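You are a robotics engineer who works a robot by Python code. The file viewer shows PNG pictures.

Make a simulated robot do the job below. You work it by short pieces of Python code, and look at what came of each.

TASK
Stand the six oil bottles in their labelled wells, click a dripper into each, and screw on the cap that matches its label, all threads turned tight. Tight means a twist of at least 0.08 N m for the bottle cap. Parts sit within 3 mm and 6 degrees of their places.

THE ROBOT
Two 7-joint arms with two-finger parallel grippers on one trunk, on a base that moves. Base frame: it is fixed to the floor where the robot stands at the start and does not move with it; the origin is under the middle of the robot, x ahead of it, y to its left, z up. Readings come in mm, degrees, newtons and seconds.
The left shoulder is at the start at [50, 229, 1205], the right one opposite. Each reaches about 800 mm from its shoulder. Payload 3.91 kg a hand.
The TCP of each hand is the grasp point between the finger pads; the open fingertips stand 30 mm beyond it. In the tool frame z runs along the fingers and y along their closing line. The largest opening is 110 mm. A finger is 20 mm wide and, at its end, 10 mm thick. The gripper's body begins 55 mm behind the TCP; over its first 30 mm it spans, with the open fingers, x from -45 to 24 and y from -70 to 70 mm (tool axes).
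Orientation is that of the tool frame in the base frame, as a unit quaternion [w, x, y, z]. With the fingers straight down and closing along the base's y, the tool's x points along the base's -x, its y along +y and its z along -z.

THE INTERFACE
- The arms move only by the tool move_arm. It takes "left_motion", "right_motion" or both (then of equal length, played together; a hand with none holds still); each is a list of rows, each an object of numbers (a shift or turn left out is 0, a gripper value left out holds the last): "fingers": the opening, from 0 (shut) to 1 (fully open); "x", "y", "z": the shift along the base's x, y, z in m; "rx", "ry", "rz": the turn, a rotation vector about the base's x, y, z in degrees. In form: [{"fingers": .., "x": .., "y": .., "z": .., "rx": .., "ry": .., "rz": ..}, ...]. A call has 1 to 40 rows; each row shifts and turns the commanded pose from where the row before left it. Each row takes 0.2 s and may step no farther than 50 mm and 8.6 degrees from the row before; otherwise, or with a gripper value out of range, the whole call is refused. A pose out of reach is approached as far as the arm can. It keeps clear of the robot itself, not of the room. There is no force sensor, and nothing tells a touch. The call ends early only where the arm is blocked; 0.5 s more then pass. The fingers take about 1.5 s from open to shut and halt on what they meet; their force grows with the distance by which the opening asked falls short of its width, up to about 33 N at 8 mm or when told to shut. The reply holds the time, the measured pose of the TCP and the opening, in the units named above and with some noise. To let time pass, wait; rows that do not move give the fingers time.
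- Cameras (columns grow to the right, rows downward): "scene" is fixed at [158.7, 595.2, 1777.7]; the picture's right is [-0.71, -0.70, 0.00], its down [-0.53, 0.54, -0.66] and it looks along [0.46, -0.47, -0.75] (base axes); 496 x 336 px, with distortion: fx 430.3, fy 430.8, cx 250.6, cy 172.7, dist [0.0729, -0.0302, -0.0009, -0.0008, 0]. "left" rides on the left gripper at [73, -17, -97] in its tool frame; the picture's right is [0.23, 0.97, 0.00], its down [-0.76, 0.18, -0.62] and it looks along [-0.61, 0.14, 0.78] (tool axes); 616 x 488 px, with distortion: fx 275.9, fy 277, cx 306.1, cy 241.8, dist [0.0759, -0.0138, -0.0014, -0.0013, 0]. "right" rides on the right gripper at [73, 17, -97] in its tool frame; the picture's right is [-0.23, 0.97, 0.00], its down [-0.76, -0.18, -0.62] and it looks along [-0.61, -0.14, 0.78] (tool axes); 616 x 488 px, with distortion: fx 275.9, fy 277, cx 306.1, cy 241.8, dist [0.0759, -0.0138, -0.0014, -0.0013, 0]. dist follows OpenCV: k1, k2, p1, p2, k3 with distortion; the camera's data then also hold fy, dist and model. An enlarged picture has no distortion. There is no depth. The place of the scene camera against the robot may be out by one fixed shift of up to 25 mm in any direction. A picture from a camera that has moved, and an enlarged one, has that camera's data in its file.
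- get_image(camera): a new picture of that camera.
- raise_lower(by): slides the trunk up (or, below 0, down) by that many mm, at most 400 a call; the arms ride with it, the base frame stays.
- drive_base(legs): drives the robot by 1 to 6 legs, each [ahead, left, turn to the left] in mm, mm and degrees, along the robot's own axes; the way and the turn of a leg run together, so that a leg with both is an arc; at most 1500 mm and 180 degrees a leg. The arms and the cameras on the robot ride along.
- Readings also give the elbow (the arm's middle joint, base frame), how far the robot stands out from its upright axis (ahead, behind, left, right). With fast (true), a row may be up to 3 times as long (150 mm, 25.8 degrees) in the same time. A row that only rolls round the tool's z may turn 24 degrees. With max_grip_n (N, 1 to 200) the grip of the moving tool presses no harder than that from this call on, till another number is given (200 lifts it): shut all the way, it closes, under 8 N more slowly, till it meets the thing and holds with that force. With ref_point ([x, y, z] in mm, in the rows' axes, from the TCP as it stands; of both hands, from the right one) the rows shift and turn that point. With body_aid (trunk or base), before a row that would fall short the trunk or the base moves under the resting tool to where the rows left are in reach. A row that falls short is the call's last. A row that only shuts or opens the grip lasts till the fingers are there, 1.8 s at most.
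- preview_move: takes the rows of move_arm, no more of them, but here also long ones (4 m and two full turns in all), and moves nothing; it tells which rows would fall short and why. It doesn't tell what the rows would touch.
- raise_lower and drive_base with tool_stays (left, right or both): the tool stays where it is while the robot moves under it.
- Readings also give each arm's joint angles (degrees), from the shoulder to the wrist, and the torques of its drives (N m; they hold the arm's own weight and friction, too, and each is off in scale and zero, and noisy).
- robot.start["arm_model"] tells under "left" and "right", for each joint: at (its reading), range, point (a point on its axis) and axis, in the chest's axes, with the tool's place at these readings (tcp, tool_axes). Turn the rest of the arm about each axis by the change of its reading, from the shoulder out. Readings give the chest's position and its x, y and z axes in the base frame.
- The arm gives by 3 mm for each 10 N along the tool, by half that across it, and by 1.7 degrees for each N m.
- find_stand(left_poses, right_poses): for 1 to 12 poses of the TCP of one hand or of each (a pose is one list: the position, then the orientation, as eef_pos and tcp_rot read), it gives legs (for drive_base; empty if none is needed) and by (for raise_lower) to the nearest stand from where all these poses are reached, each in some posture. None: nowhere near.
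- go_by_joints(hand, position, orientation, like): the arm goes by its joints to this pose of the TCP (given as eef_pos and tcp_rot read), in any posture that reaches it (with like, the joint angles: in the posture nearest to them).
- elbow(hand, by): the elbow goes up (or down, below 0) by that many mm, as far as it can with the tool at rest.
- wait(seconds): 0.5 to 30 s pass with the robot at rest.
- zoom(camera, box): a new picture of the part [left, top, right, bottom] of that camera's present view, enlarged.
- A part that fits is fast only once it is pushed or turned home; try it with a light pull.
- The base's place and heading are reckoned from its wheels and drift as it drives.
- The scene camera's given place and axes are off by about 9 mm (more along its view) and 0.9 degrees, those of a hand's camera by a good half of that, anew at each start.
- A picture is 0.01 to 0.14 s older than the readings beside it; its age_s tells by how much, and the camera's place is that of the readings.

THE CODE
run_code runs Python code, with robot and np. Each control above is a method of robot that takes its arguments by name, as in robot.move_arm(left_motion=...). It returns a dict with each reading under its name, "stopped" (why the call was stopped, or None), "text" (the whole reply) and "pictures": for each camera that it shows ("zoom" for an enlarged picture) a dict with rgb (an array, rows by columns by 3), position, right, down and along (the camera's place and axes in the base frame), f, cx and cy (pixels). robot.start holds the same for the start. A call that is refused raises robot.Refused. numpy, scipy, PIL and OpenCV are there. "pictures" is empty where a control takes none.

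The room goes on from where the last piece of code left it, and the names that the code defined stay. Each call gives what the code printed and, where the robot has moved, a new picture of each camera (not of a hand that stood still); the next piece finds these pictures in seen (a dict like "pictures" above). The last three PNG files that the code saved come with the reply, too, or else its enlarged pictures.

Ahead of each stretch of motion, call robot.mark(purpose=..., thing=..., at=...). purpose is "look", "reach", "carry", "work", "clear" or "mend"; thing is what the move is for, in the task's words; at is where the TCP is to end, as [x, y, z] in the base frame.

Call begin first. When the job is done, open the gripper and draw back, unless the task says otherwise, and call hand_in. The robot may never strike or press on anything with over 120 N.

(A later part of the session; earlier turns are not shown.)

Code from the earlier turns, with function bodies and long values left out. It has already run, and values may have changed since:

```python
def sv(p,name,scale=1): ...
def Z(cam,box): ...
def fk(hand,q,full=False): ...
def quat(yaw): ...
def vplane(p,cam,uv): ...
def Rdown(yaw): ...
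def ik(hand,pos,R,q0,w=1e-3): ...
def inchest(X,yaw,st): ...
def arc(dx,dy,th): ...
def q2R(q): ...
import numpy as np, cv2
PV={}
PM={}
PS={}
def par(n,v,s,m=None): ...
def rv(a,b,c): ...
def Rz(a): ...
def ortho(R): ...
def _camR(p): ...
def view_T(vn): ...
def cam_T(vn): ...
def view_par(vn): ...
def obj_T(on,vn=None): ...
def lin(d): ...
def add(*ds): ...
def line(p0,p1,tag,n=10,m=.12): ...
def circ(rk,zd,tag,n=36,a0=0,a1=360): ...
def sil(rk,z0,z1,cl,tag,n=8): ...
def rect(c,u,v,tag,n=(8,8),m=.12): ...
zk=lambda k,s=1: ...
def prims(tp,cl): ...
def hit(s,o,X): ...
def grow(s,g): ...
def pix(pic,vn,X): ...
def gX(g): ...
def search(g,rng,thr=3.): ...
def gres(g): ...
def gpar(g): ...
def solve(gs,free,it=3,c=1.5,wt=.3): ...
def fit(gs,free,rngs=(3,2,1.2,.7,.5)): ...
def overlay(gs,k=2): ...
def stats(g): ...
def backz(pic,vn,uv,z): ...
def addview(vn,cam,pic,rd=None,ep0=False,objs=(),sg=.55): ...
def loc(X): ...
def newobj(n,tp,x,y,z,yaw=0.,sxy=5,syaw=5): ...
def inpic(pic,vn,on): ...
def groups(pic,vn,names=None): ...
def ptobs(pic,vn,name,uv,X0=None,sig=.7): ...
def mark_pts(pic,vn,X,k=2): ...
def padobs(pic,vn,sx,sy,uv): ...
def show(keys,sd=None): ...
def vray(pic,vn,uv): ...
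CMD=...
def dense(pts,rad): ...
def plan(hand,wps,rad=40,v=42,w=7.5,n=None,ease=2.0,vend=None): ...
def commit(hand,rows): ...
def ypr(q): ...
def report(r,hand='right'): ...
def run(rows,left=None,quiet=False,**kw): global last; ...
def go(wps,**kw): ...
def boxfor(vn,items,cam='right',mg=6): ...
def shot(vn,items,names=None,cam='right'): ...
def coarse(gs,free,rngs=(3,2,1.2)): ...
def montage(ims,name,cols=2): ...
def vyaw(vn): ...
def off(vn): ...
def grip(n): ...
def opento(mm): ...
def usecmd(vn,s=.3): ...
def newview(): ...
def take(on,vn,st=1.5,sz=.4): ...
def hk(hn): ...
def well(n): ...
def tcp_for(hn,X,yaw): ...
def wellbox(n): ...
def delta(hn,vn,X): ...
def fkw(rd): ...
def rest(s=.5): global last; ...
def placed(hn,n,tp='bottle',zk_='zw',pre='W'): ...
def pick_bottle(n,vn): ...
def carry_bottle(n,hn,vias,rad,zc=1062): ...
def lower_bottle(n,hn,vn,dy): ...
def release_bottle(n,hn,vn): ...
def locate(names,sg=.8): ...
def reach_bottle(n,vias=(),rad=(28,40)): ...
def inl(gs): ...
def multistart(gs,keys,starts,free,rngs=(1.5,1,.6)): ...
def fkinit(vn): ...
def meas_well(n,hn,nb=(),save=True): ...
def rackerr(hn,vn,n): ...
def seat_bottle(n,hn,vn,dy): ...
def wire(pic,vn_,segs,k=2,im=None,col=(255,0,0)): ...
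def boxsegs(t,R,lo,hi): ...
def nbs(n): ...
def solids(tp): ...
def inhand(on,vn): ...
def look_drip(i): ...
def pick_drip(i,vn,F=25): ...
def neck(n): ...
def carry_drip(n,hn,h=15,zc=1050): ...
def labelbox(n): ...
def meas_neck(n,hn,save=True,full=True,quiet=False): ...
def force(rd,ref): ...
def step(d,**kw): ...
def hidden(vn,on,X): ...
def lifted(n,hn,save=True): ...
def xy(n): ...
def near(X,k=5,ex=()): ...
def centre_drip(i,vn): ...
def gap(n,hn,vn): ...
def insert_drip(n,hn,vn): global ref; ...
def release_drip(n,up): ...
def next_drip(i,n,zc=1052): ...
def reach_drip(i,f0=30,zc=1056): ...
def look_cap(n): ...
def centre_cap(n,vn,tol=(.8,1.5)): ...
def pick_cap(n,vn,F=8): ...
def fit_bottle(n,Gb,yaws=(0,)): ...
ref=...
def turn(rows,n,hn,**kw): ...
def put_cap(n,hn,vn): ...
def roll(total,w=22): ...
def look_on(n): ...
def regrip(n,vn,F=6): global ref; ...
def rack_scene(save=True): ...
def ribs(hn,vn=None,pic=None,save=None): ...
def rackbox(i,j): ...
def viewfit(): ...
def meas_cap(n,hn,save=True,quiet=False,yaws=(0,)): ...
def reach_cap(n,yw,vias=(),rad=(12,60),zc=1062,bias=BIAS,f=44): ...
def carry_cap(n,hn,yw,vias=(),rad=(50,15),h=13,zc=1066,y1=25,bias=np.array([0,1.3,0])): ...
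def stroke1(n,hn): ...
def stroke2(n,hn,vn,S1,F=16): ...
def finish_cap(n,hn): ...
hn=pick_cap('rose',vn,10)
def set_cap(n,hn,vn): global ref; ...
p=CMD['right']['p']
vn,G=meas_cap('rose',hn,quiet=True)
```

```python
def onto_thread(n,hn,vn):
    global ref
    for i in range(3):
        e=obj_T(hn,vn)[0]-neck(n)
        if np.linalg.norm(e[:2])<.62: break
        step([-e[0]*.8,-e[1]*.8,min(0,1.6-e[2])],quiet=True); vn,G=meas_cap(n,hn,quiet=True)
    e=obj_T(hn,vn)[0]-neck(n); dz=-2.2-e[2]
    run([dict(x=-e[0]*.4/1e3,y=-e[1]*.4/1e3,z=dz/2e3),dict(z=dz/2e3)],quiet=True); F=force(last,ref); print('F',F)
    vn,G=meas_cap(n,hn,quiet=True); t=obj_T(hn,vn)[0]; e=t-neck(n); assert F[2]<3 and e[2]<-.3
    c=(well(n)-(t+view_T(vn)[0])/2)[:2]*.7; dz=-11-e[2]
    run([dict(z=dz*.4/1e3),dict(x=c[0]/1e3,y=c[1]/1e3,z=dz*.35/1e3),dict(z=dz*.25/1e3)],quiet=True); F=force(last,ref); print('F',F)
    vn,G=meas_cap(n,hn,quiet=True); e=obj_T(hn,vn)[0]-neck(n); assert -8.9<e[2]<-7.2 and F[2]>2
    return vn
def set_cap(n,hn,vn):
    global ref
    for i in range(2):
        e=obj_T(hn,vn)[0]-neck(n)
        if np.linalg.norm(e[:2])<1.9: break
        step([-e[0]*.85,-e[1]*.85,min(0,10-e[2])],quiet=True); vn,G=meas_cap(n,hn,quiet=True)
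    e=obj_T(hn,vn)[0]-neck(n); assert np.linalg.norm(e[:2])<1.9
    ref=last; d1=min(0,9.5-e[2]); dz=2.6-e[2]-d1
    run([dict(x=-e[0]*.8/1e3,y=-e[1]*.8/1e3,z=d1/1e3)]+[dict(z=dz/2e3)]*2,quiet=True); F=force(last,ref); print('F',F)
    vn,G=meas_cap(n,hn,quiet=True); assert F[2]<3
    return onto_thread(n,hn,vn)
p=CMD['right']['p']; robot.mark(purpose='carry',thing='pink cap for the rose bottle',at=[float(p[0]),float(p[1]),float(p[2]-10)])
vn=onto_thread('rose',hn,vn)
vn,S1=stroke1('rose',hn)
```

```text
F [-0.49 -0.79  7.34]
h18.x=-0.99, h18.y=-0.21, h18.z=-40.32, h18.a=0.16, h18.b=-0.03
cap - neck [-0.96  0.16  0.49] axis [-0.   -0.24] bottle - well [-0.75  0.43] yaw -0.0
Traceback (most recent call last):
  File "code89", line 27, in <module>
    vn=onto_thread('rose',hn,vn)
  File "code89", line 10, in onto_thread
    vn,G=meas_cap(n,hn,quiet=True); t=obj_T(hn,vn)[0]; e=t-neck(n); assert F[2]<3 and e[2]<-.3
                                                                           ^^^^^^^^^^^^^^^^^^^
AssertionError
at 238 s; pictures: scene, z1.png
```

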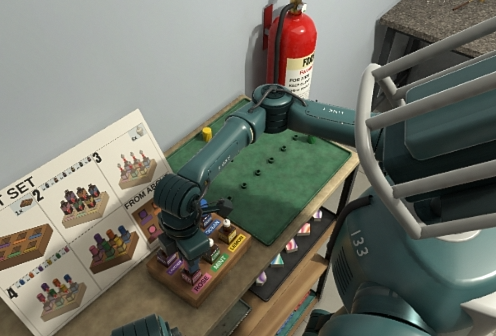

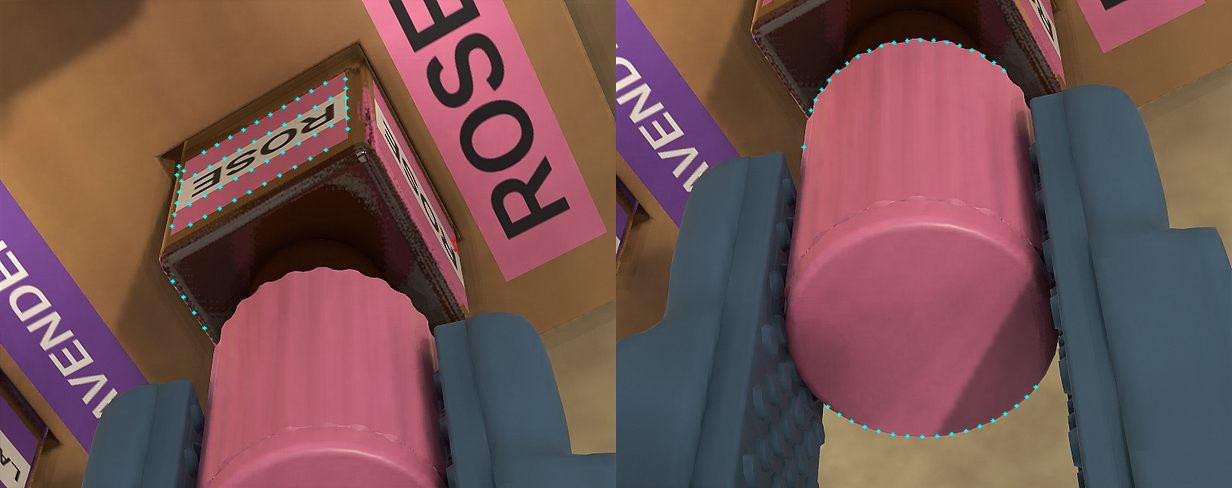

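```python
p=CMD['right']['p']; robot.mark(purpose='mend',thing='pink cap for the rose bottle',at=[float(p[0]+1),float(p[1]),float(p[2]-6)])
run([dict(z=.004),dict(z=.002,x=.0008,y=-.00015),dict(z=-.0015)],quiet=True); print('F',force(last,ref))
vn,G=meas_cap('rose',hn,quiet=True)
```

```text
F [-0.11  0.15  0.2 ]
h18.x=-1.00, h18.y=-0.21, h18.z=-40.32, h18.a=0.18, h18.b=-0.01
cap - neck [ 0.39 -0.94  1.59] axis [ 0.12 -0.05] bottle - well [-0.87  0.27] yaw -0.0
at 239 s; pictures: scene, z1.png
```

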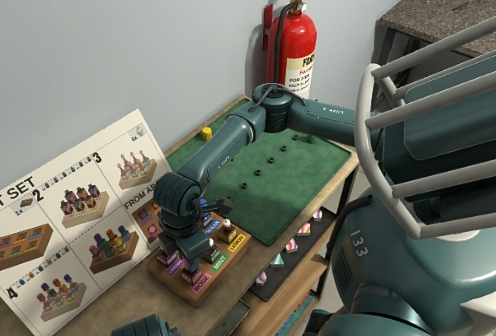

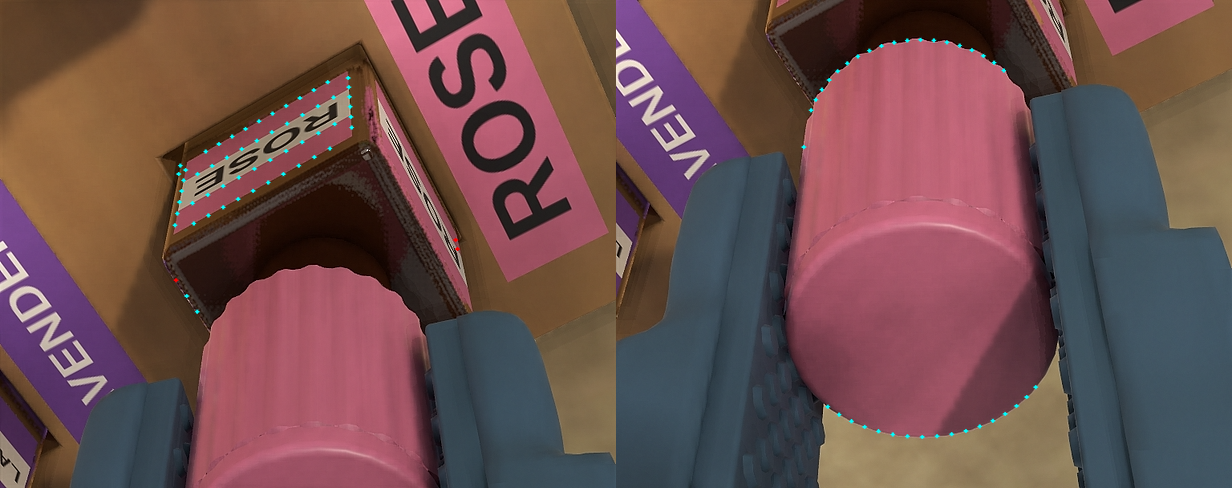

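```python
def enter(n,hn,vn):
    """short steps over the neck's edge, each measured"""
    for i in range(6):
        e=obj_T(hn,vn)[0]-neck(n); r_=np.linalg.norm(e[:2])
        if e[2]<-.35: return vn
        if r_>.6: d=[-e[0]*.6,-e[1]*.6,np.clip(1.2-e[2],-2,1.0)]
        else: d=[-e[0]*.4,-e[1]*.4,-1.2-e[2]]
        step(d,quiet=True); F=force(last,ref); print('step',np.round(d,2),'F',F); vn,G=meas_cap(n,hn,quiet=True)
        if F[2]>2.5: break
    assert (obj_T(hn,vn)[0]-neck(n))[2]<-.35; return vn
vn=enter('rose',hn,vn)
```

```text
step [-0.23  0.56 -0.39] F [-0.    0.52 -1.01]
h18.x=-1.01, h18.y=-0.20, h18.z=-40.32, h18.a=0.20, h18.b=-0.01
cap - neck [0.27 0.35 1.51] axis [ 0.16 -0.08] bottle - well [-0.87  0.26] yaw 0.0
step [-0.11 -0.14 -2.71] F [-0.15  0.21  0.02]
h18.x=-1.00, h18.y=-0.20, h18.z=-40.32, h18.a=0.19, h18.b=-0.02
cap - neck [ 0.31  0.53 -0.45] axis [ 0.09 -0.1 ] bottle - well [-0.89  0.26] yaw 0.0
at 240 s; pictures: scene, z1.png
```

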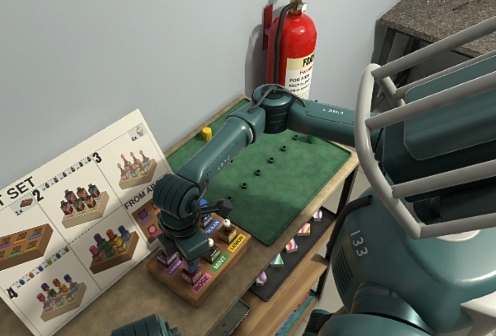

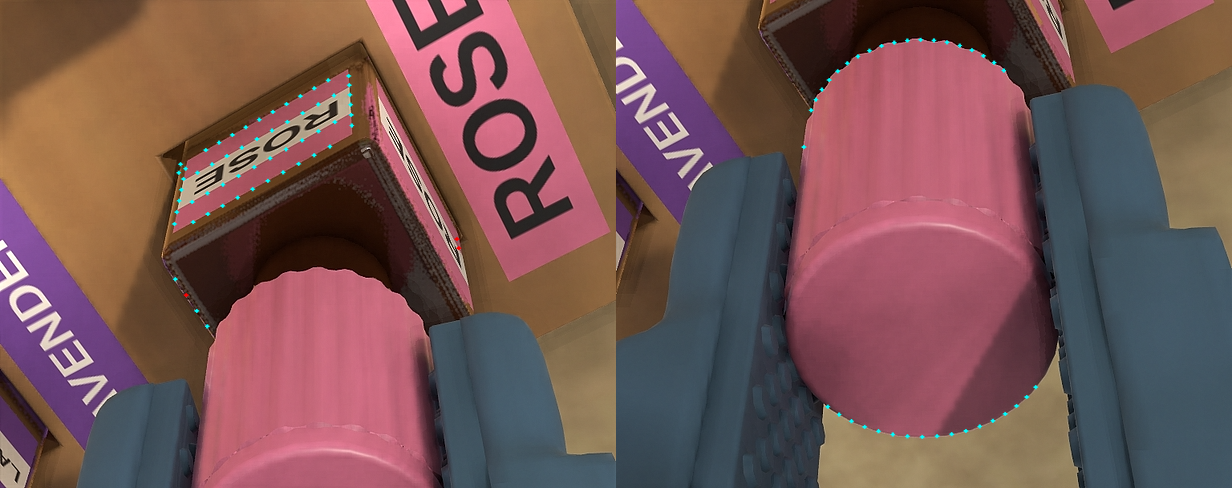

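```python
def to_thread(n,hn,vn):
    t=obj_T(hn,vn)[0]; e=t-neck(n)
    c=(well(n)-(t+view_T(vn)[0])/2)[:2]*.5; dz=-11-e[2]
    run([dict(z=dz*.25/1e3),dict(z=dz*.3/1e3),dict(x=c[0]/1e3,y=c[1]/1e3,z=dz*.25/1e3),dict(z=dz*.2/1e3)],quiet=True); F=force(last,ref); print('F',F)
    vn,G=meas_cap(n,hn,quiet=True); e=obj_T(hn,vn)[0]-neck(n); assert -8.9<e[2]<-7.2 and F[2]>2
    return vn
p=CMD['right']['p']; robot.mark(purpose='carry',thing='pink cap for the rose bottle',at=[float(p[0]),float(p[1]),float(p[2]-8)])
vn=to_thread('rose',hn,vn)
vn,S1=stroke1('rose',hn)
```

```text
F [-1.01  1.23  4.98]
h18.x=-1.00, h18.y=-0.20, h18.z=-40.32, h18.a=0.16, h18.b=-0.02
cap - neck [ 0.09  0.16 -8.31] axis [ 0.11 -0.15] bottle - well [-0.57 -0.54] yaw 0.5
yaw -237 q7 160.9 tau7 0.00 F [-0.46 -0.73 -0.43] yaw err -0.07
h18.x=-0.53, h18.y=-0.13, h18.z=-40.33, h18.a=0.35, h18.b=-0.39
cap - neck [  0.18   0.09 -10.86] axis [0.64 0.3 ] bottle - well [0.47 0.03] yaw -3.2
ribs 3.9 -> 3.0
at 245 s; pictures: scene, right, z1.png
```

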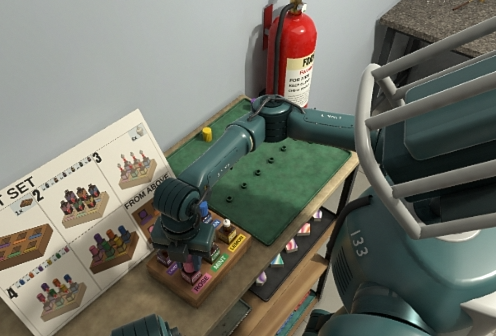

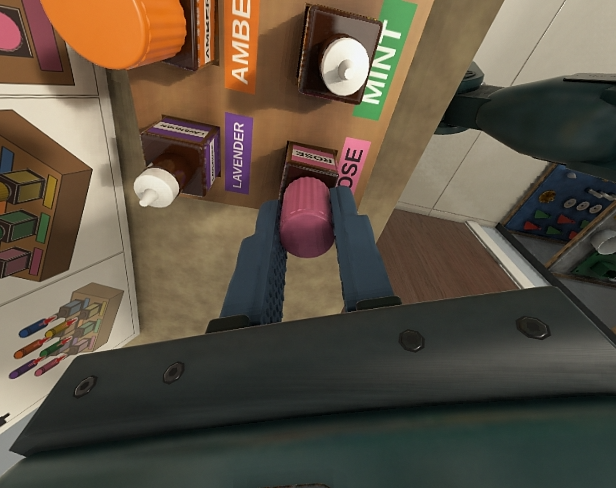

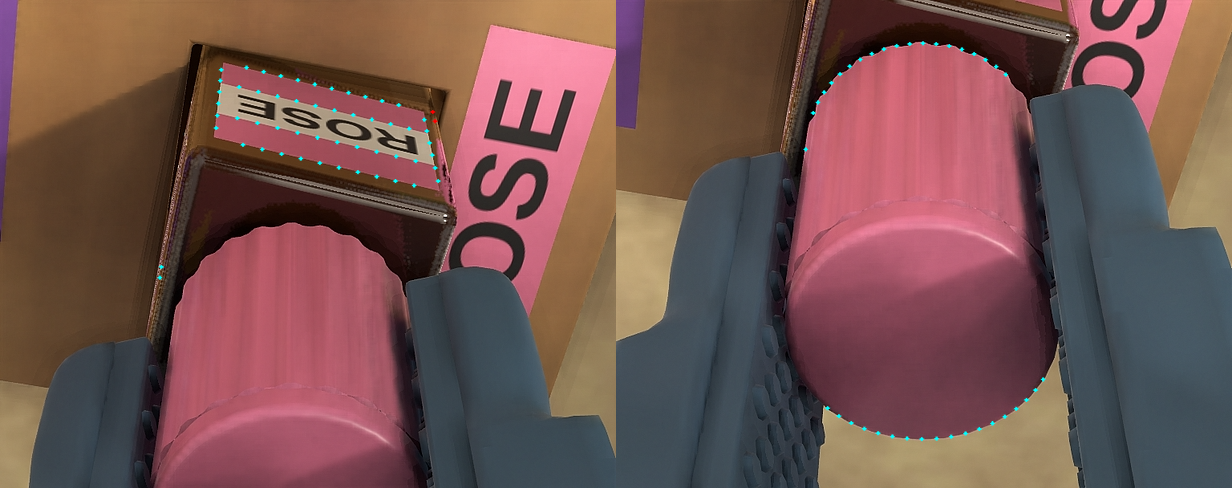

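```python
report(last)
def stroke2(n,hn,vn,S1,F=16):
    put_cap(n,hn,vn); need=560-S1; U=need+28
    run([{'fingers':35/110}]+roll(U),quiet=True)
    vn,G=look_on(n); e=inhand('K'+n,vn)-[0,-.2,0]
    if np.linalg.norm(e[:2])>1.5:
        step(Rz(CMD['right']['yaw'])@[e[0]*.7,e[1]*.7,0],quiet=True); vn,G=look_on(n)
    hn=regrip(n,vn,F); ph=ribs(hn)[0]; print('open',last['right_opening'],'ribs %.1f'%ph)
    a=need-8-40; N=int(np.ceil(a/20))
    run([dict(z=-.002,rz=-8)]+[dict(rz=-a/N)]*N+[dict(rz=-14),dict(rz=-10),dict(rz=-8),dict(rz=-8)],quiet=True)
    ph2=ribs(hn)[0]; print('q7',last['right_joint angles'][6],'tau',last['right_joint torques'],'slip mod 15: %.1f'%((ph2-ph)%15)); ph=ph2
    ok=0; tm=last['right_joint torques'][6]
    while last['right_joint angles'][6]<158 and not ok:
        run([dict(rz=-5),dict(rz=-5)],quiet=True); ph2=ribs(hn,save='z2.png')[0]; s=(ph2-ph+1)%15-1; ph=ph2; tm=max(tm,last['right_joint torques'][6])
        print('q7',last['right_joint angles'][6],'tau',last['right_joint torques'],'slip %.1f of 10'%s)
        ok=s>6 and tm>=.14
    return hn,ok
hn,ok=stroke2('rose',hn,vn,S1); print(ok)
if ok: vn,G=finish_cap('rose',hn)
report(last)
```

```text
t 244.9 pos [558.7, 352.7, 1016.2] err [ 1.06 -1.99 -0.99] yaw 122.93 err -0.07 tilt [-0.46  0.12] open 24.6 
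   q [84.1, 3.8, -82.6, 85.6, -96.2, 96.9, 160.9] tau [12.77, -0.3, 8.69, 0.3, -0.2, -0.15, 0.0] elb [611.5, 61.6, 1173.0] chest z 1202.9 
bottle - well [-0.14  0.16] yaw -2.8
cap z - neck -10.43 in hand [ -0.01  -1.48 -40.32] v130/Krose n=72 med=0.02 in=1.00
open 24.7 ribs 5.6
q7 132.9 tau [13.42, 0.1, 8.55, 0.56, -0.25, -0.48, 0.1] slip mod 15: 0.8
q7 142.8 tau [12.04, -0.52, 7.99, 0.69, -0.31, -0.65, 0.11] slip 10.3 of 10
q7 152.6 tau [13.46, 0.06, 9.38, 0.46, -0.12, -0.12, 0.11] slip 9.5 of 10
q7 162.3 tau [12.66, -0.34, 8.09, 0.27, -0.31, -0.53, 0.2] slip 10.1 of 10
True
tau7 open 0.0
[176, 92, 56, 36, 30, 15, 15] sc/rack n=226 med=0.14 in=0.82 rack moved by [-0.04 -0.02  0.04]
ribs 6.3 -> 6.8
h19.x=-0.28, h19.y=0.80, h19.z=-40.44, h19.a=-0.07, h19.b=0.04
cap - neck [  0.     0.18 -12.55] axis [-0.09  0.  ] bottle - well [-0.   -0.09] yaw -3.3
bottle - well [ 0.01 -0.09] yaw -3.4
cap z - neck -12.36 in hand [ -0.43   0.88 -40.26] v140/Krose n=72 med=0.03 in=1.00
t 256.0 pos [559.7, 352.7, 1014.6] err [ 2.06 -1.99 -0.59] yaw 121.18 err 0.18 tilt [-0.  0.] open 37.7 
   q [82.5, 4.0, -81.8, 86.0, -98.0, 97.2, 162.6] tau [13.22, -0.45, 8.41, 0.81, 0.02, 0.06, 0.0] elb [611.5, 60.4, 1171.6] chest z 1207.6
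at 256 s; pictures: scene, right, z2.png, z1.png
```

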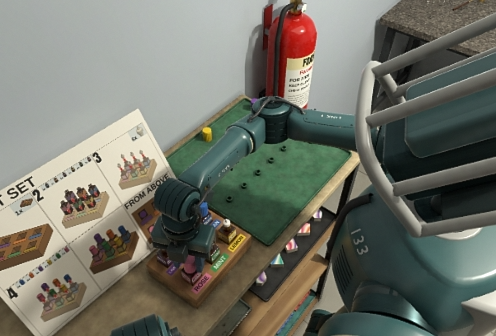

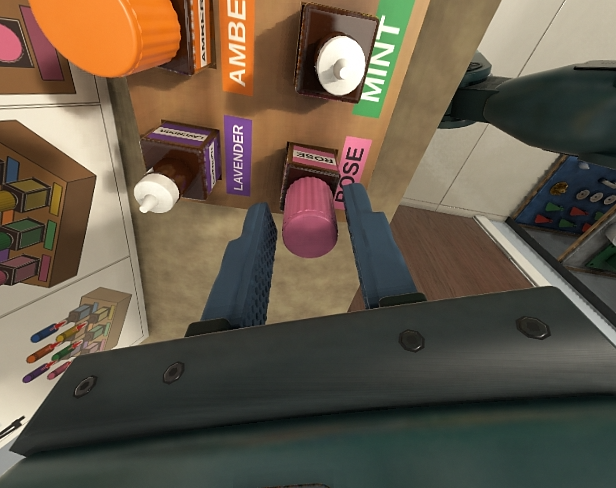

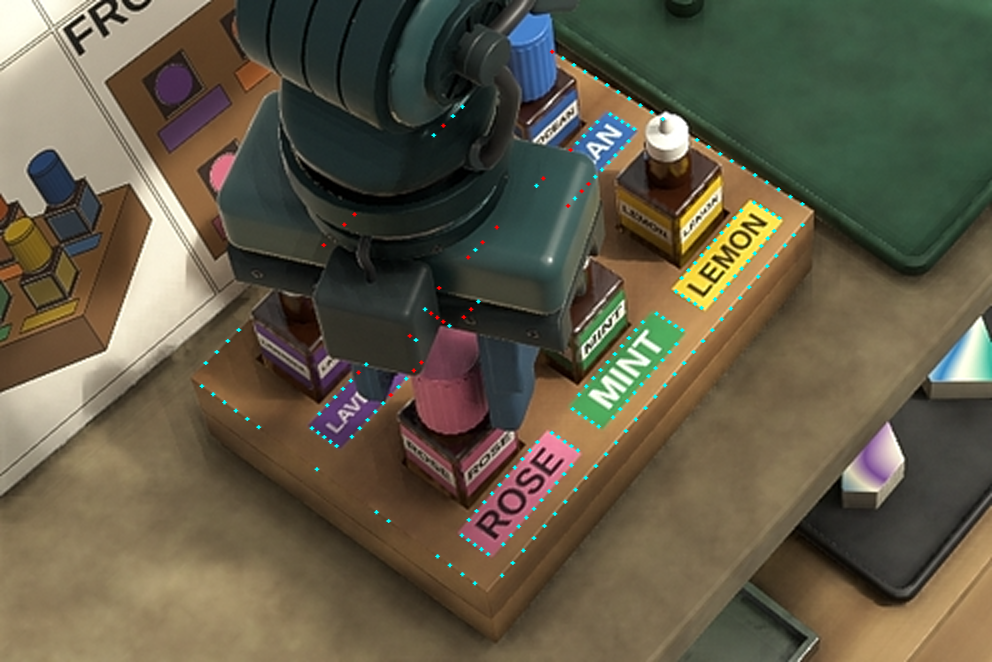

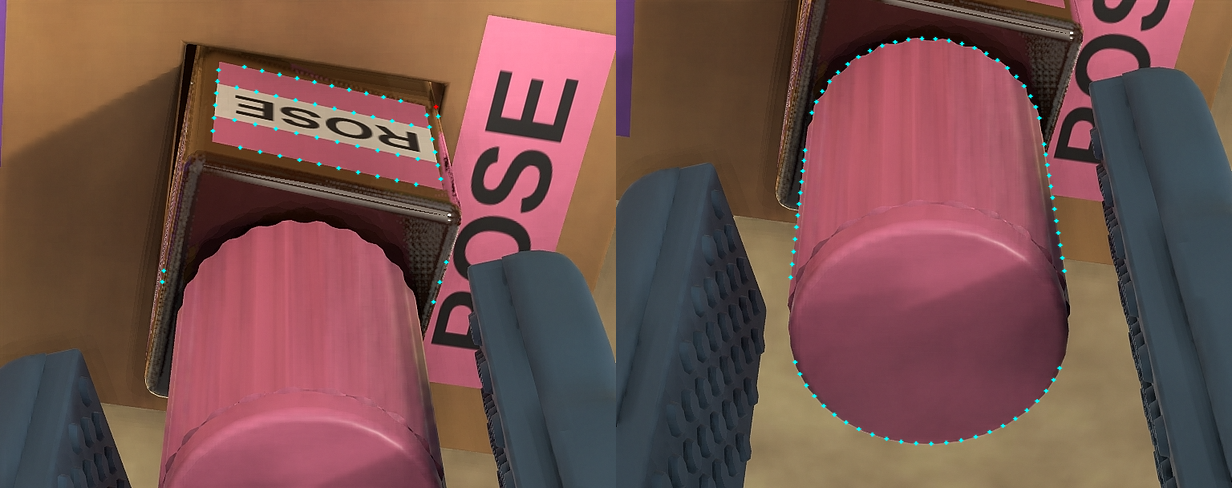

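```python
vn,G=reach_cap('mint',-75,bias=np.array([-.3,3.]))
```

```text
24 rows; every row is in reach
t 261.2 pos [666.8, -191.7, 938.2] err [-1.49 -1.6  -1.59] yaw -75.05 err -0.05 tilt [-0.18  0.14] open 43.8 
   q [66.1, 97.8, -82.4, 112.2, -93.4, 74.1, -67.1] tau [4.15, 3.18, 7.64, 0.57, -0.08, -0.12, 0.03] elb [427.9, -347.9, 1212.5] chest z 1202.8 
fk says [-1.55 -1.81  0.13] [67, 65, 64, 38, 32]
v141.x=-0.14(0.05), v141.y=-1.71(0.14), v141.z=-0.48(0.19), v141.a=0.00(0.07), v141.b=-0.01(0.07), v141.c=0.00(0.07)
['v141/Cmint n=72 med=0.05 in=1.00', 'v141/Clemon n=0 med=0.00 in=0.00']
in hand [  1.2    0.18 -41.53]
at 261 s; pictures: scene, right, z1.png
```

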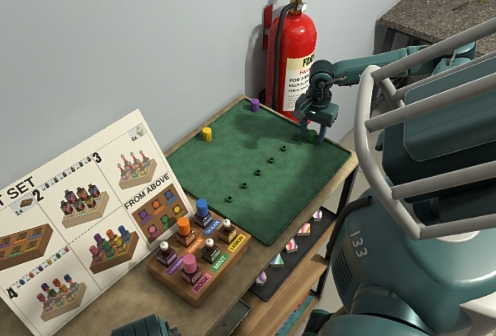

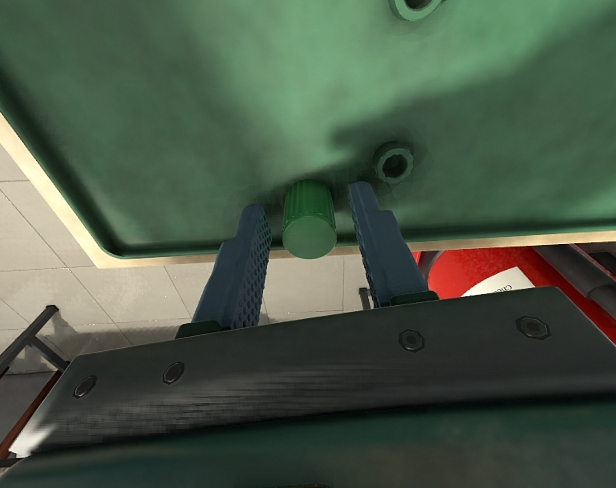

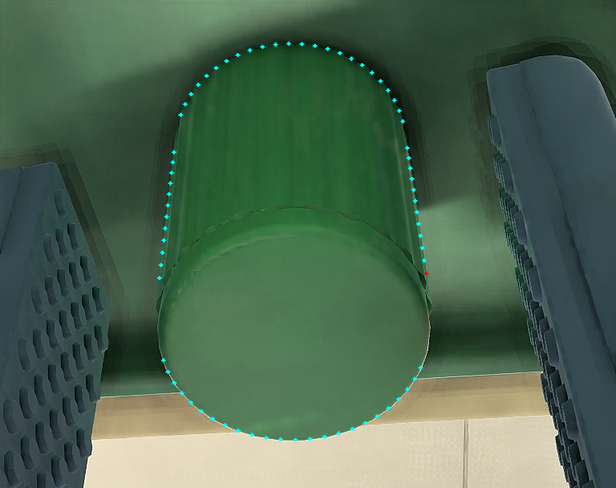

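```python
hn=pick_cap('mint',vn,10)
carry_cap('mint',hn,82,bias=np.array([-.5,1.5,0]))
vn,G=meas_cap('mint',hn)
```

```text
t 262.7 pos [667.6, -192.3, 939.0] err [-0.69 -2.2  -0.79] yaw -75.05 err -0.05 tilt [-0.34  0.12] open 25.2 
   q [66.1, 97.8, -82.3, 112.2, -93.4, 74.2, -67.1] tau [4.36, 3.46, 7.72, 0.42, -0.01, 0.0, -0.01] elb [427.9, -347.9, 1212.5] chest z 1202.8 
22 rows; every row is in reach
t 267.6 pos [570.5, 289.4, 1040.2] err [ 2.54 -1.34 -0.89] yaw 82.13 err 0.13 tilt [0.17 0.15] open 24.6 
   q [87.7, 16.1, -83.5, 99.0, -91.2, 96.0, -156.6] tau [12.98, -0.17, 8.42, 0.2, 0.08, 0.09, -0.01] elb [629.9, -3.5, 1196.3] chest z 1208.0 
fk says [ 2.2  -0.54 -1.56] [343, 343, 343, 233, 157] [61, 60, 51, 49]
v142.x=2.75(0.10), v142.y=-1.42(0.09), v142.z=-1.52(0.06), v142.a=-0.00(0.04), v142.b=0.00(0.05), v142.c=-0.05(0.02)
Wmint.x=568.43(0.08), Wmint.y=289.45(0.05), Wmint.c=8.95(0.25)
['v142/rack n=86 med=0.03 in=1.00', 'v142/rack n=105 med=0.02 in=1.00', 'v142/rack n=43 med=0.03 in=1.00', 'v142/rack n=70 med=0.02 in=1.00', 'v142/rack n=34 med=0.01 in=1.00', 'v142/rack n=7 med=0.02 in=1.00', 'v142/Wmint n=61 med=0.01 in=1.00', 'v142/h20 n=37 med=0.05 in=1.00']
h20.x=1.10, h20.y=-0.15, h20.z=-41.53, h20.a=0.28, h20.b=-0.09
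cap - neck [ 2.47  1.04 11.49] axis [ 0.4  -0.28] bottle - well [-0.39 -0.94] yaw -0.0
at 268 s; pictures: scene, right, z1.png
```

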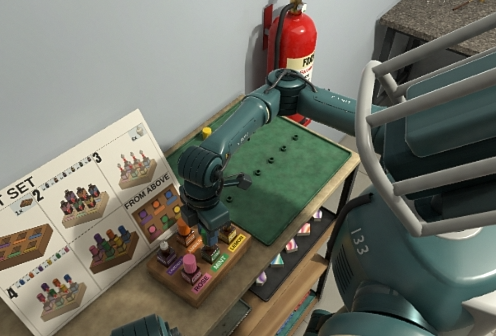

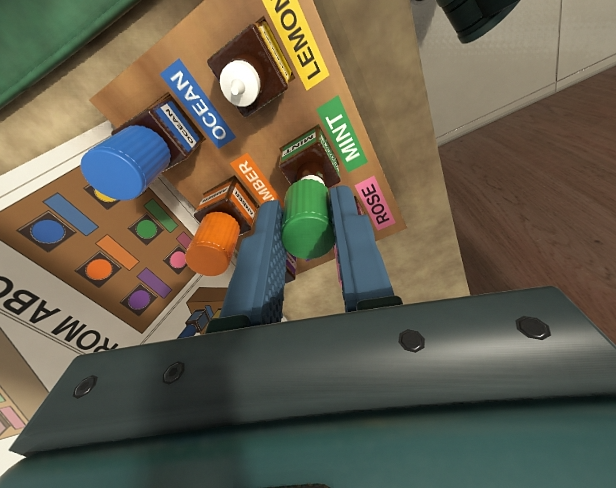

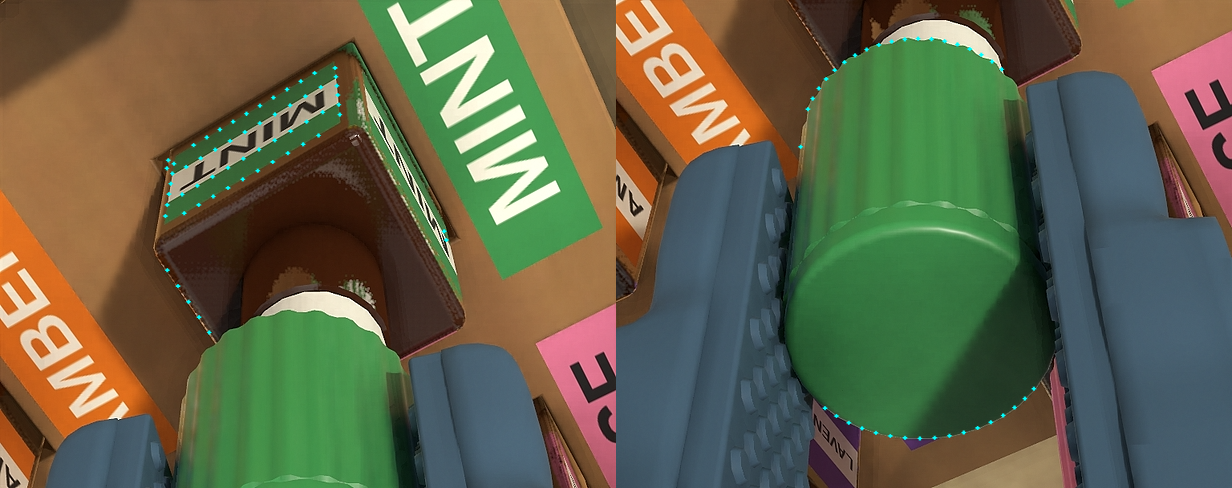

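```python
def set_cap(n,hn,vn):
    global ref
    for i in range(2):
        e=obj_T(hn,vn)[0]-neck(n)
        if np.linalg.norm(e[:2])<1.6: break
        step([-e[0]*.75,-e[1]*.75,min(0,10-e[2])],quiet=True); vn,G=meas_cap(n,hn,quiet=True)
    e=obj_T(hn,vn)[0]-neck(n); assert np.linalg.norm(e[:2])<1.6
    ref=last; d1=min(0,9.5-e[2]); dz=2.2-e[2]-d1
    run([dict(x=-e[0]*.7/1e3,y=-e[1]*.7/1e3,z=d1/1e3)]+[dict(z=dz/2e3)]*2,quiet=True); F=force(last,ref); print('F',F)
    vn,G=meas_cap(n,hn,quiet=True); assert F[2]<3
    vn=enter(n,hn,vn); return to_thread(n,hn,vn)
vn=set_cap('mint',hn,vn)
vn,S1=stroke1('mint',hn)
```

```text
h20.x=1.05, h20.y=-0.13, h20.z=-41.52, h20.a=0.37, h20.b=0.01
cap - neck [ 0.25  0.32 10.63] axis [ 0.46 -0.22] bottle - well [-0.45 -0.95] yaw 0.1
F [-0.05  0.12 -0.05]
h20.x=1.17, h20.y=-0.19, h20.z=-41.54, h20.a=0.29, h20.b=-0.21
cap - neck [ 0.4  -0.72  2.19] axis [ 0.32 -0.44] bottle - well [-0.43 -0.96] yaw 0.1
step [-0.24  0.43 -0.99] F [-0.24 -0.45  2.92]
h20.x=1.16, h20.y=-0.19, h20.z=-41.54, h20.a=0.26, h20.b=-0.24
cap - neck [ 0.53 -0.8   1.06] axis [ 0.36 -0.47] bottle - well [-0.42 -0.93] yaw 0.1
Traceback (most recent call last):
  File "code96", line 13, in <module>
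    vn=set_cap('mint',hn,vn)
  File "code96", line 12, in set_cap
    vn=enter(n,hn,vn); return to_thread(n,hn,vn)
  File "code91", line 11, in enter
    assert (obj_T(hn,vn)[0]-neck(n))[2]<-.35; return vn
           ^^^^^^^^^^^^^^^^^^^^^^^^^^^^^^^^^
AssertionError
at 269 s; pictures: scene, right, z1.png
```

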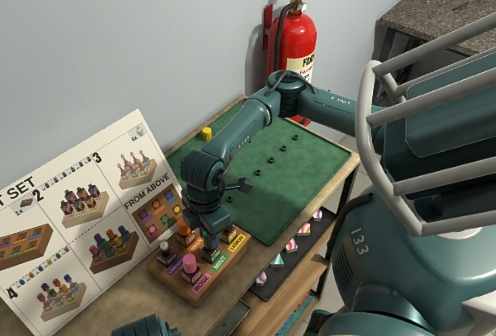

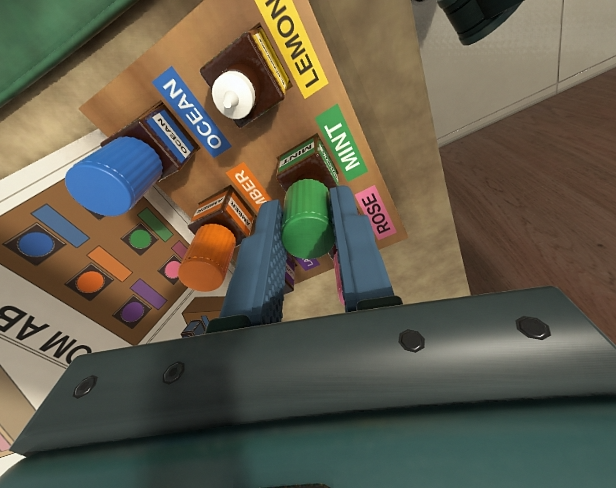

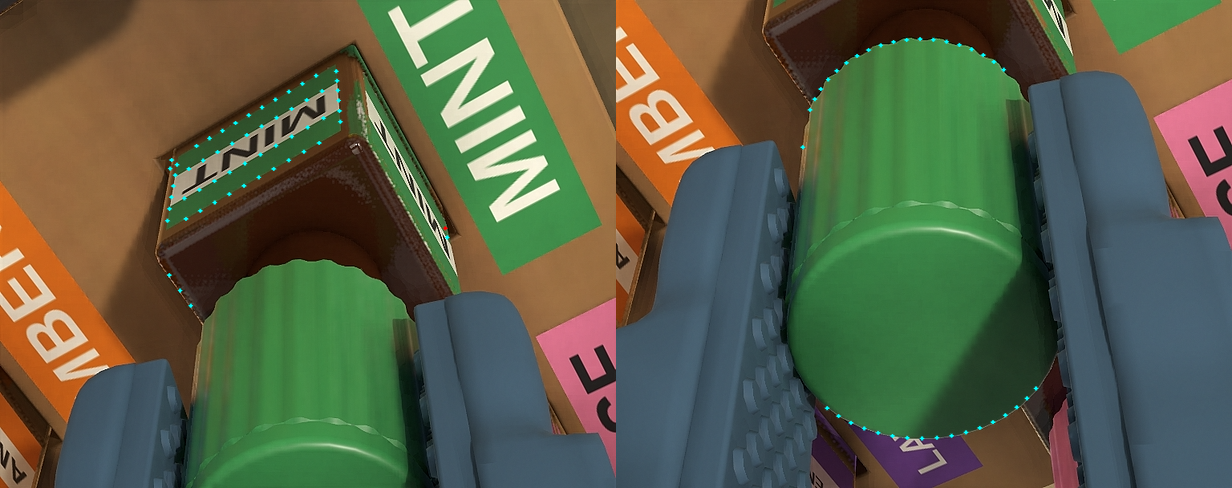

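```python
PV[hn+'.z']-=.6; PM[hn+'.z']=PV[hn+'.z']; PS[hn+'.z']=.1; PV[hn+'.x']+=.33
vn,G=meas_cap('mint',hn,quiet=True); e=obj_T(hn,vn)[0]-neck('mint')
p=CMD['right']['p']; robot.mark(purpose='mend',thing='green cap for the mint bottle',at=[float(p[0]),float(p[1]),float(p[2]-2)])
step([-e[0]*.6,-e[1]*.6,2.2],quiet=True); print('F',force(last,ref)); vn,G=meas_cap('mint',hn,quiet=True)
def enter(n,hn,vn):
    """short steps over the neck's edge, each measured"""
    for i in range(6):
        e=obj_T(hn,vn)[0]-neck(n); r_=np.linalg.norm(e[:2])
        if e[2]<-.45: return vn
        if r_>.52: d=[-e[0]*.6,-e[1]*.6,np.clip(1.8-e[2],-1.5,1.0)]
        else: d=[-e[0]*.4,-e[1]*.4,-1.3-e[2]]
        step(d,quiet=True); F=force(last,ref); print('step',np.round(d,2),'F',F); vn,G=meas_cap(n,hn,quiet=True)
        if F[2]>2.5: break
    assert (obj_T(hn,vn)[0]-neck(n))[2]<-.45; return vn
vn=enter('mint',hn,vn)
p=CMD['right']['p']; robot.mark(purpose='carry',thing='green cap for the mint bottle',at=[float(p[0]),float(p[1]),float(p[2]-8)])
vn=to_thread('mint',hn,vn)
vn,S1=stroke1('mint',hn)
```

```text
h20.x=1.38, h20.y=-0.27, h20.z=-42.13, h20.a=0.34, h20.b=0.48
cap - neck [ 0.63 -0.6   0.47] axis [0.55 0.23] bottle - well [-0.42 -0.93] yaw 0.1
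F [ 0.39  0.42 -1.37]
h20.x=1.37, h20.y=-0.29, h20.z=-42.13, h20.a=0.29, h20.b=0.49
cap - neck [-0.72 -0.66  1.11] axis [0.45 0.27] bottle - well [-0.45 -0.98] yaw 0.1
step [0.43 0.4  0.69] F [ 0.3   0.6  -1.57]
h20.x=1.37, h20.y=-0.29, h20.z=-42.13, h20.a=0.30, h20.b=0.53
cap - neck [-0.78 -0.59  2.17] axis [0.48 0.31] bottle - well [-0.41 -0.95] yaw 0.0
step [ 0.47  0.35 -0.37] F [ 0.2   0.08 -1.07]
h20.x=1.38, h20.y=-0.28, h20.z=-42.13, h20.a=0.33, h20.b=0.51
cap - neck [-0.06  0.05  2.26] axis [0.49 0.28] bottle - well [-0.44 -0.97] yaw 0.1
step [ 0.02 -0.02 -3.56] F [ 0.21  0.5  -1.43]
h20.x=1.38, h20.y=-0.28, h20.z=-42.14, h20.a=0.31, h20.b=0.47
cap - neck [-0.11  0.24 -1.88] axis [0.51 0.26] bottle - well [-0.43 -0.96] yaw 0.1
F [ 0.38 -1.19  4.65]
h20.x=1.39, h20.y=-0.28, h20.z=-42.14, h20.a=0.24, h20.b=0.48
cap - neck [ 0.18  0.37 -8.52] axis [0.36 0.29] bottle - well [-0.1 -0.8] yaw -0.0
yaw -237 q7 162.5 tau7 0.03 F [ 0.22  0.31 -1.04] yaw err -0.19
h20.x=1.36, h20.y=-0.31, h20.z=-42.13, h20.a=0.06, h20.b=0.89
cap - neck [ -0.12   0.35 -10.93] axis [-0.65  0.91] bottle - well [-0.18  0.15] yaw -3.3
ribs 8.0 -> 8.0
at 276 s; pictures: scene, right, z1.png
```

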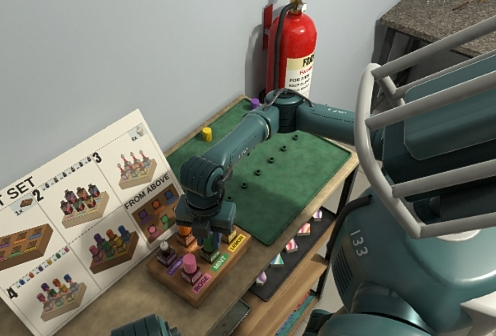

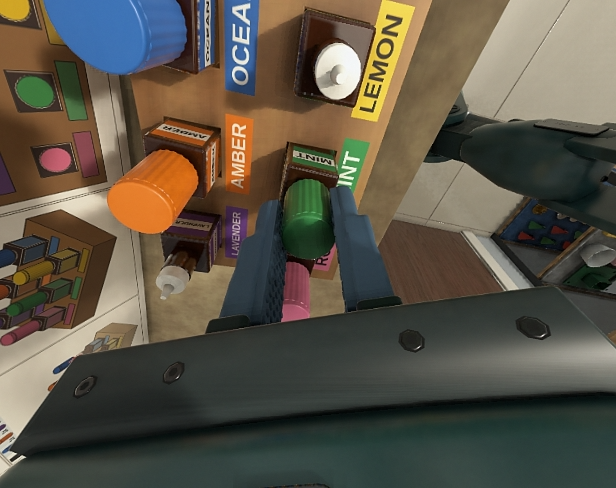

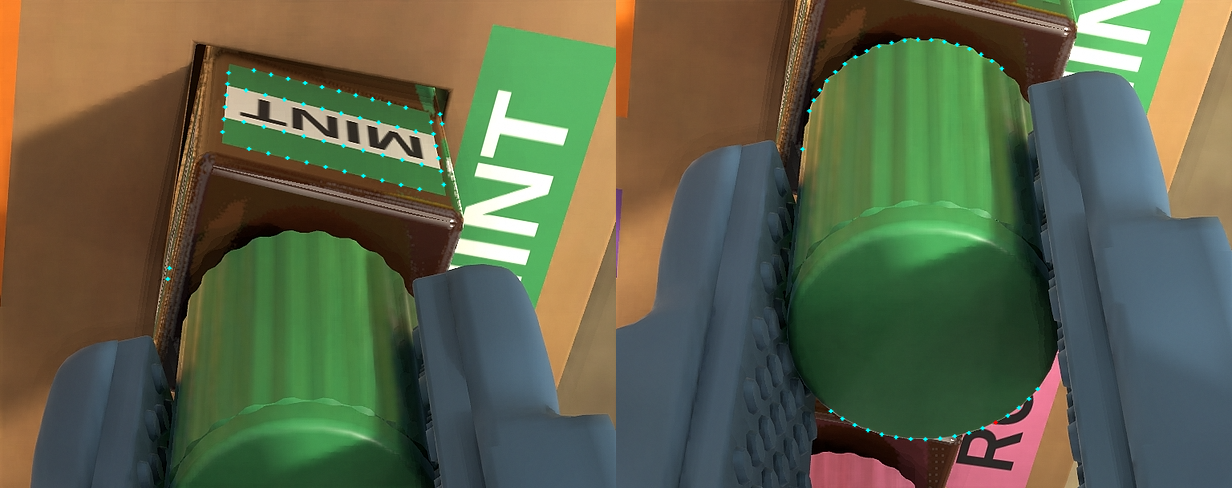

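```python
def stroke2(n,hn,vn,S1,F=17):
    put_cap(n,hn,vn); need=562-S1; U=need+22
    run([{'fingers':35/110}]+roll(U),quiet=True)
    vn,G=look_on(n); e=inhand('K'+n,vn)-[0,-.2,0]
    if np.linalg.norm(e[:2])>1.6:
        step(Rz(CMD['right']['yaw'])@[e[0]*.7,e[1]*.7,0],quiet=True); vn,G=look_on(n)
    hn=regrip(n,vn,F); ph=ribs(hn)[0]; print('open',last['right_opening'],'ribs %.1f'%ph)
    a=need-8-40; N=int(np.ceil(a/20))
    run([dict(z=-.002,rz=-8)]+[dict(rz=-a/N)]*N+[dict(rz=-14),dict(rz=-10),dict(rz=-8),dict(rz=-8)],quiet=True)
    ph2=ribs(hn)[0]; print('q7',last['right_joint angles'][6],'tau',last['right_joint torques'],'slip mod 15: %.1f'%((ph2-ph)%15)); ph=ph2
    ok=0; tm=last['right_joint torques'][6]
    while last['right_joint angles'][6]<158 and not ok:
        run([dict(rz=-5),dict(rz=-5)],quiet=True); ph2=ribs(hn,save='z2.png')[0]; s=(ph2-ph+1)%15-1; ph=ph2; tm=max(tm,last['right_joint torques'][6])
        print('q7',last['right_joint angles'][6],'tau',last['right_joint torques'],'slip %.1f of 10'%s)
        ok=s>7 and tm>=.125
    return hn,ok
hn,ok=stroke2('mint',hn,vn,S1); print(ok)
if ok: vn,G=finish_cap('mint',hn)
report(last)
```

```text
bottle - well [0.03 0.03] yaw -3.3
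cap z - neck -10.44 in hand [  2.47  -0.68 -42.11] v155/Kmint n=72 med=0.03 in=1.00
bottle - well [0.03 0.03] yaw -3.3
cap z - neck -10.45 in hand [  0.32   0.3  -42.08] v156/Kmint n=72 med=0.03 in=0.99
open 24.9 ribs 13.4
q7 140.3 tau [12.33, 0.06, 8.41, 0.81, -0.15, -0.22, 0.04] slip mod 15: 3.5
q7 150.0 tau [12.3, 0.17, 8.37, 0.93, -0.07, -0.07, 0.13] slip 9.3 of 10
True
tau7 open 0.04
[180, 179, 58, 40, 23, 22, 19] sc/rack n=236 med=0.14 in=0.83 rack moved by [-0.05 -0.04  0.01]
ribs 11.2 -> 11.6
h21.x=1.62, h21.y=0.87, h21.z=-42.33, h21.a=-0.14, h21.b=-0.20
cap - neck [ -0.11   0.12 -12.4 ] axis [ 0.04 -0.14] bottle - well [-0.01 -0.05] yaw -3.4
bottle - well [-0.   -0.06] yaw -3.5
cap z - neck -12.30 in hand [  1.49   0.9  -42.23] v164/Kmint n=72 med=0.03 in=0.96
t 286.5 pos [569.0, 290.6, 1016.6] err [ 0.72 -1.87 -1.43] yaw 135.08 err 0.28 tilt [-0.15 -0.06] open 38.2 
   q [79.6, 15.0, -77.4, 99.1, -98.4, 101.3, 149.8] tau [12.65, -0.48, 8.12, 0.78, -0.03, 0.02, 0.04] elb [626.5, -0.7, 1150.0] chest z 1201.6
at 287 s; pictures: scene, right, z2.png, z1.png
```

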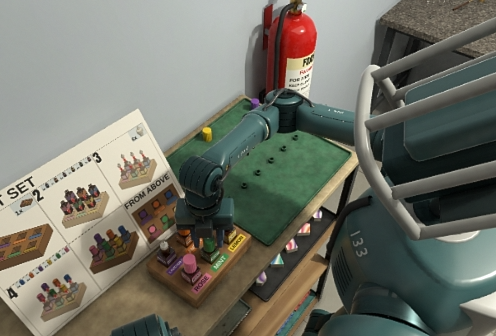

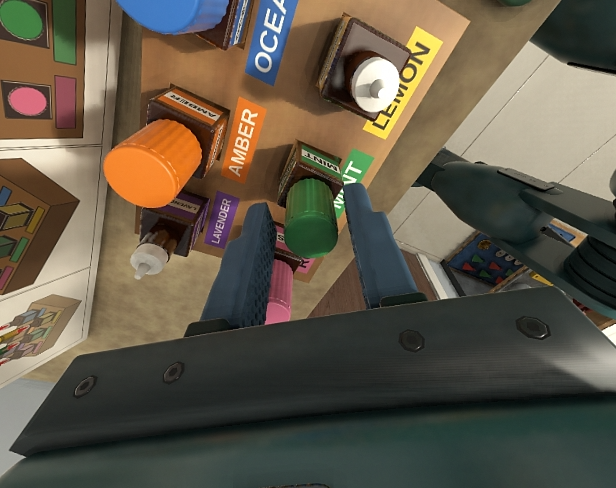

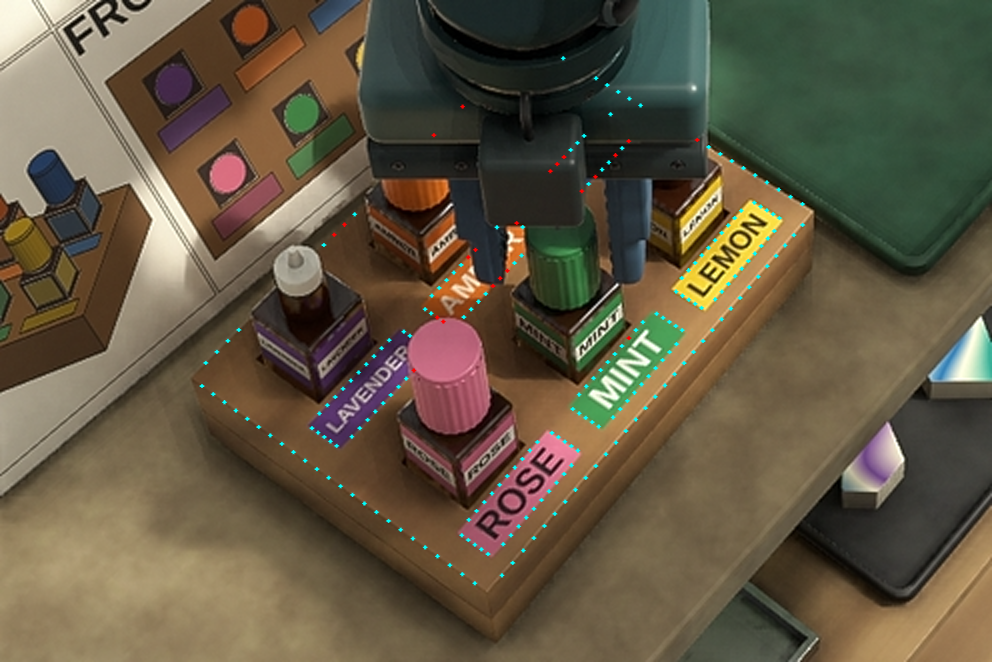

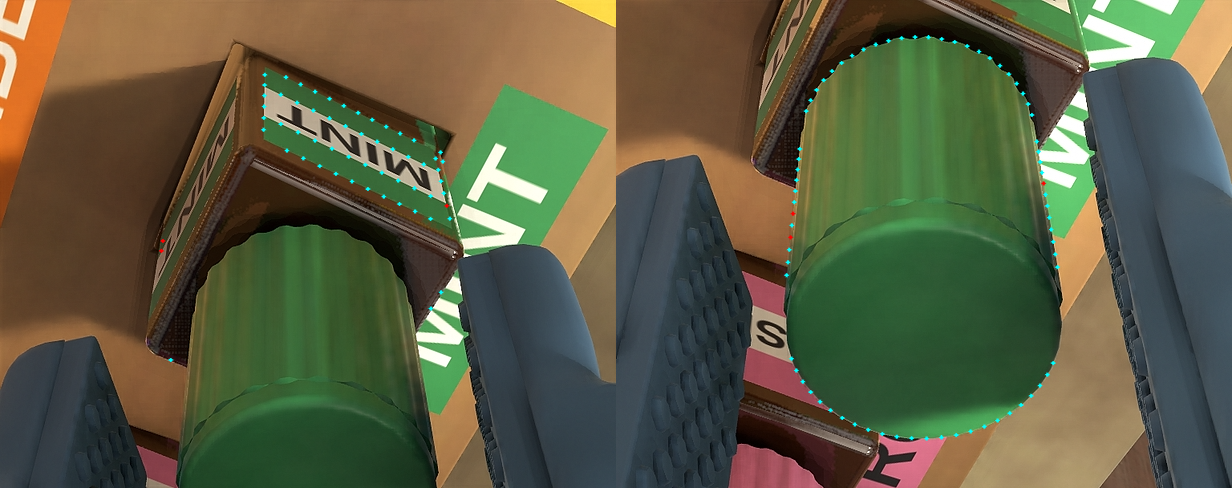

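```python
vn,G=reach_cap('lemon',0,vias=[(835,62,1062,-15)],rad=(12,40,40),bias=np.array([-1.5,1.5]))
sv(Z('scene',[170,40,270,160]),'z2.png',2)
```

```text
32 rows; every row is in reach
t 293.3 pos [889.6, 16.2, 938.5] err [ 1.03 -2.82 -1.29] yaw -0.23 err -0.23 tilt [-0.23  0.  ] open 43.9 
   q [79.0, 38.3, -82.3, 47.8, -97.1, 84.8, -147.8] tau [14.01, 0.67, 5.97, 0.46, -0.03, -0.13, -0.01] elb [625.5, -126.8, 1157.1] chest z 1204.9 
fk says [ 0.97 -2.19 -0.58] [82, 80, 76, 55, 41]
v165.x=0.33(0.11), v165.y=-3.06(0.04), v165.z=-1.56(0.14), v165.a=-0.04(0.04), v165.b=0.00(0.07), v165.c=0.05(0.05)
['v165/Clemon n=72 med=0.03 in=1.00', 'v165/Clav n=19 med=0.13 in=0.84']
in hand [  1.12   1.73 -40.43]
at 293 s; pictures: scene, right, z1.png, z2.png
```

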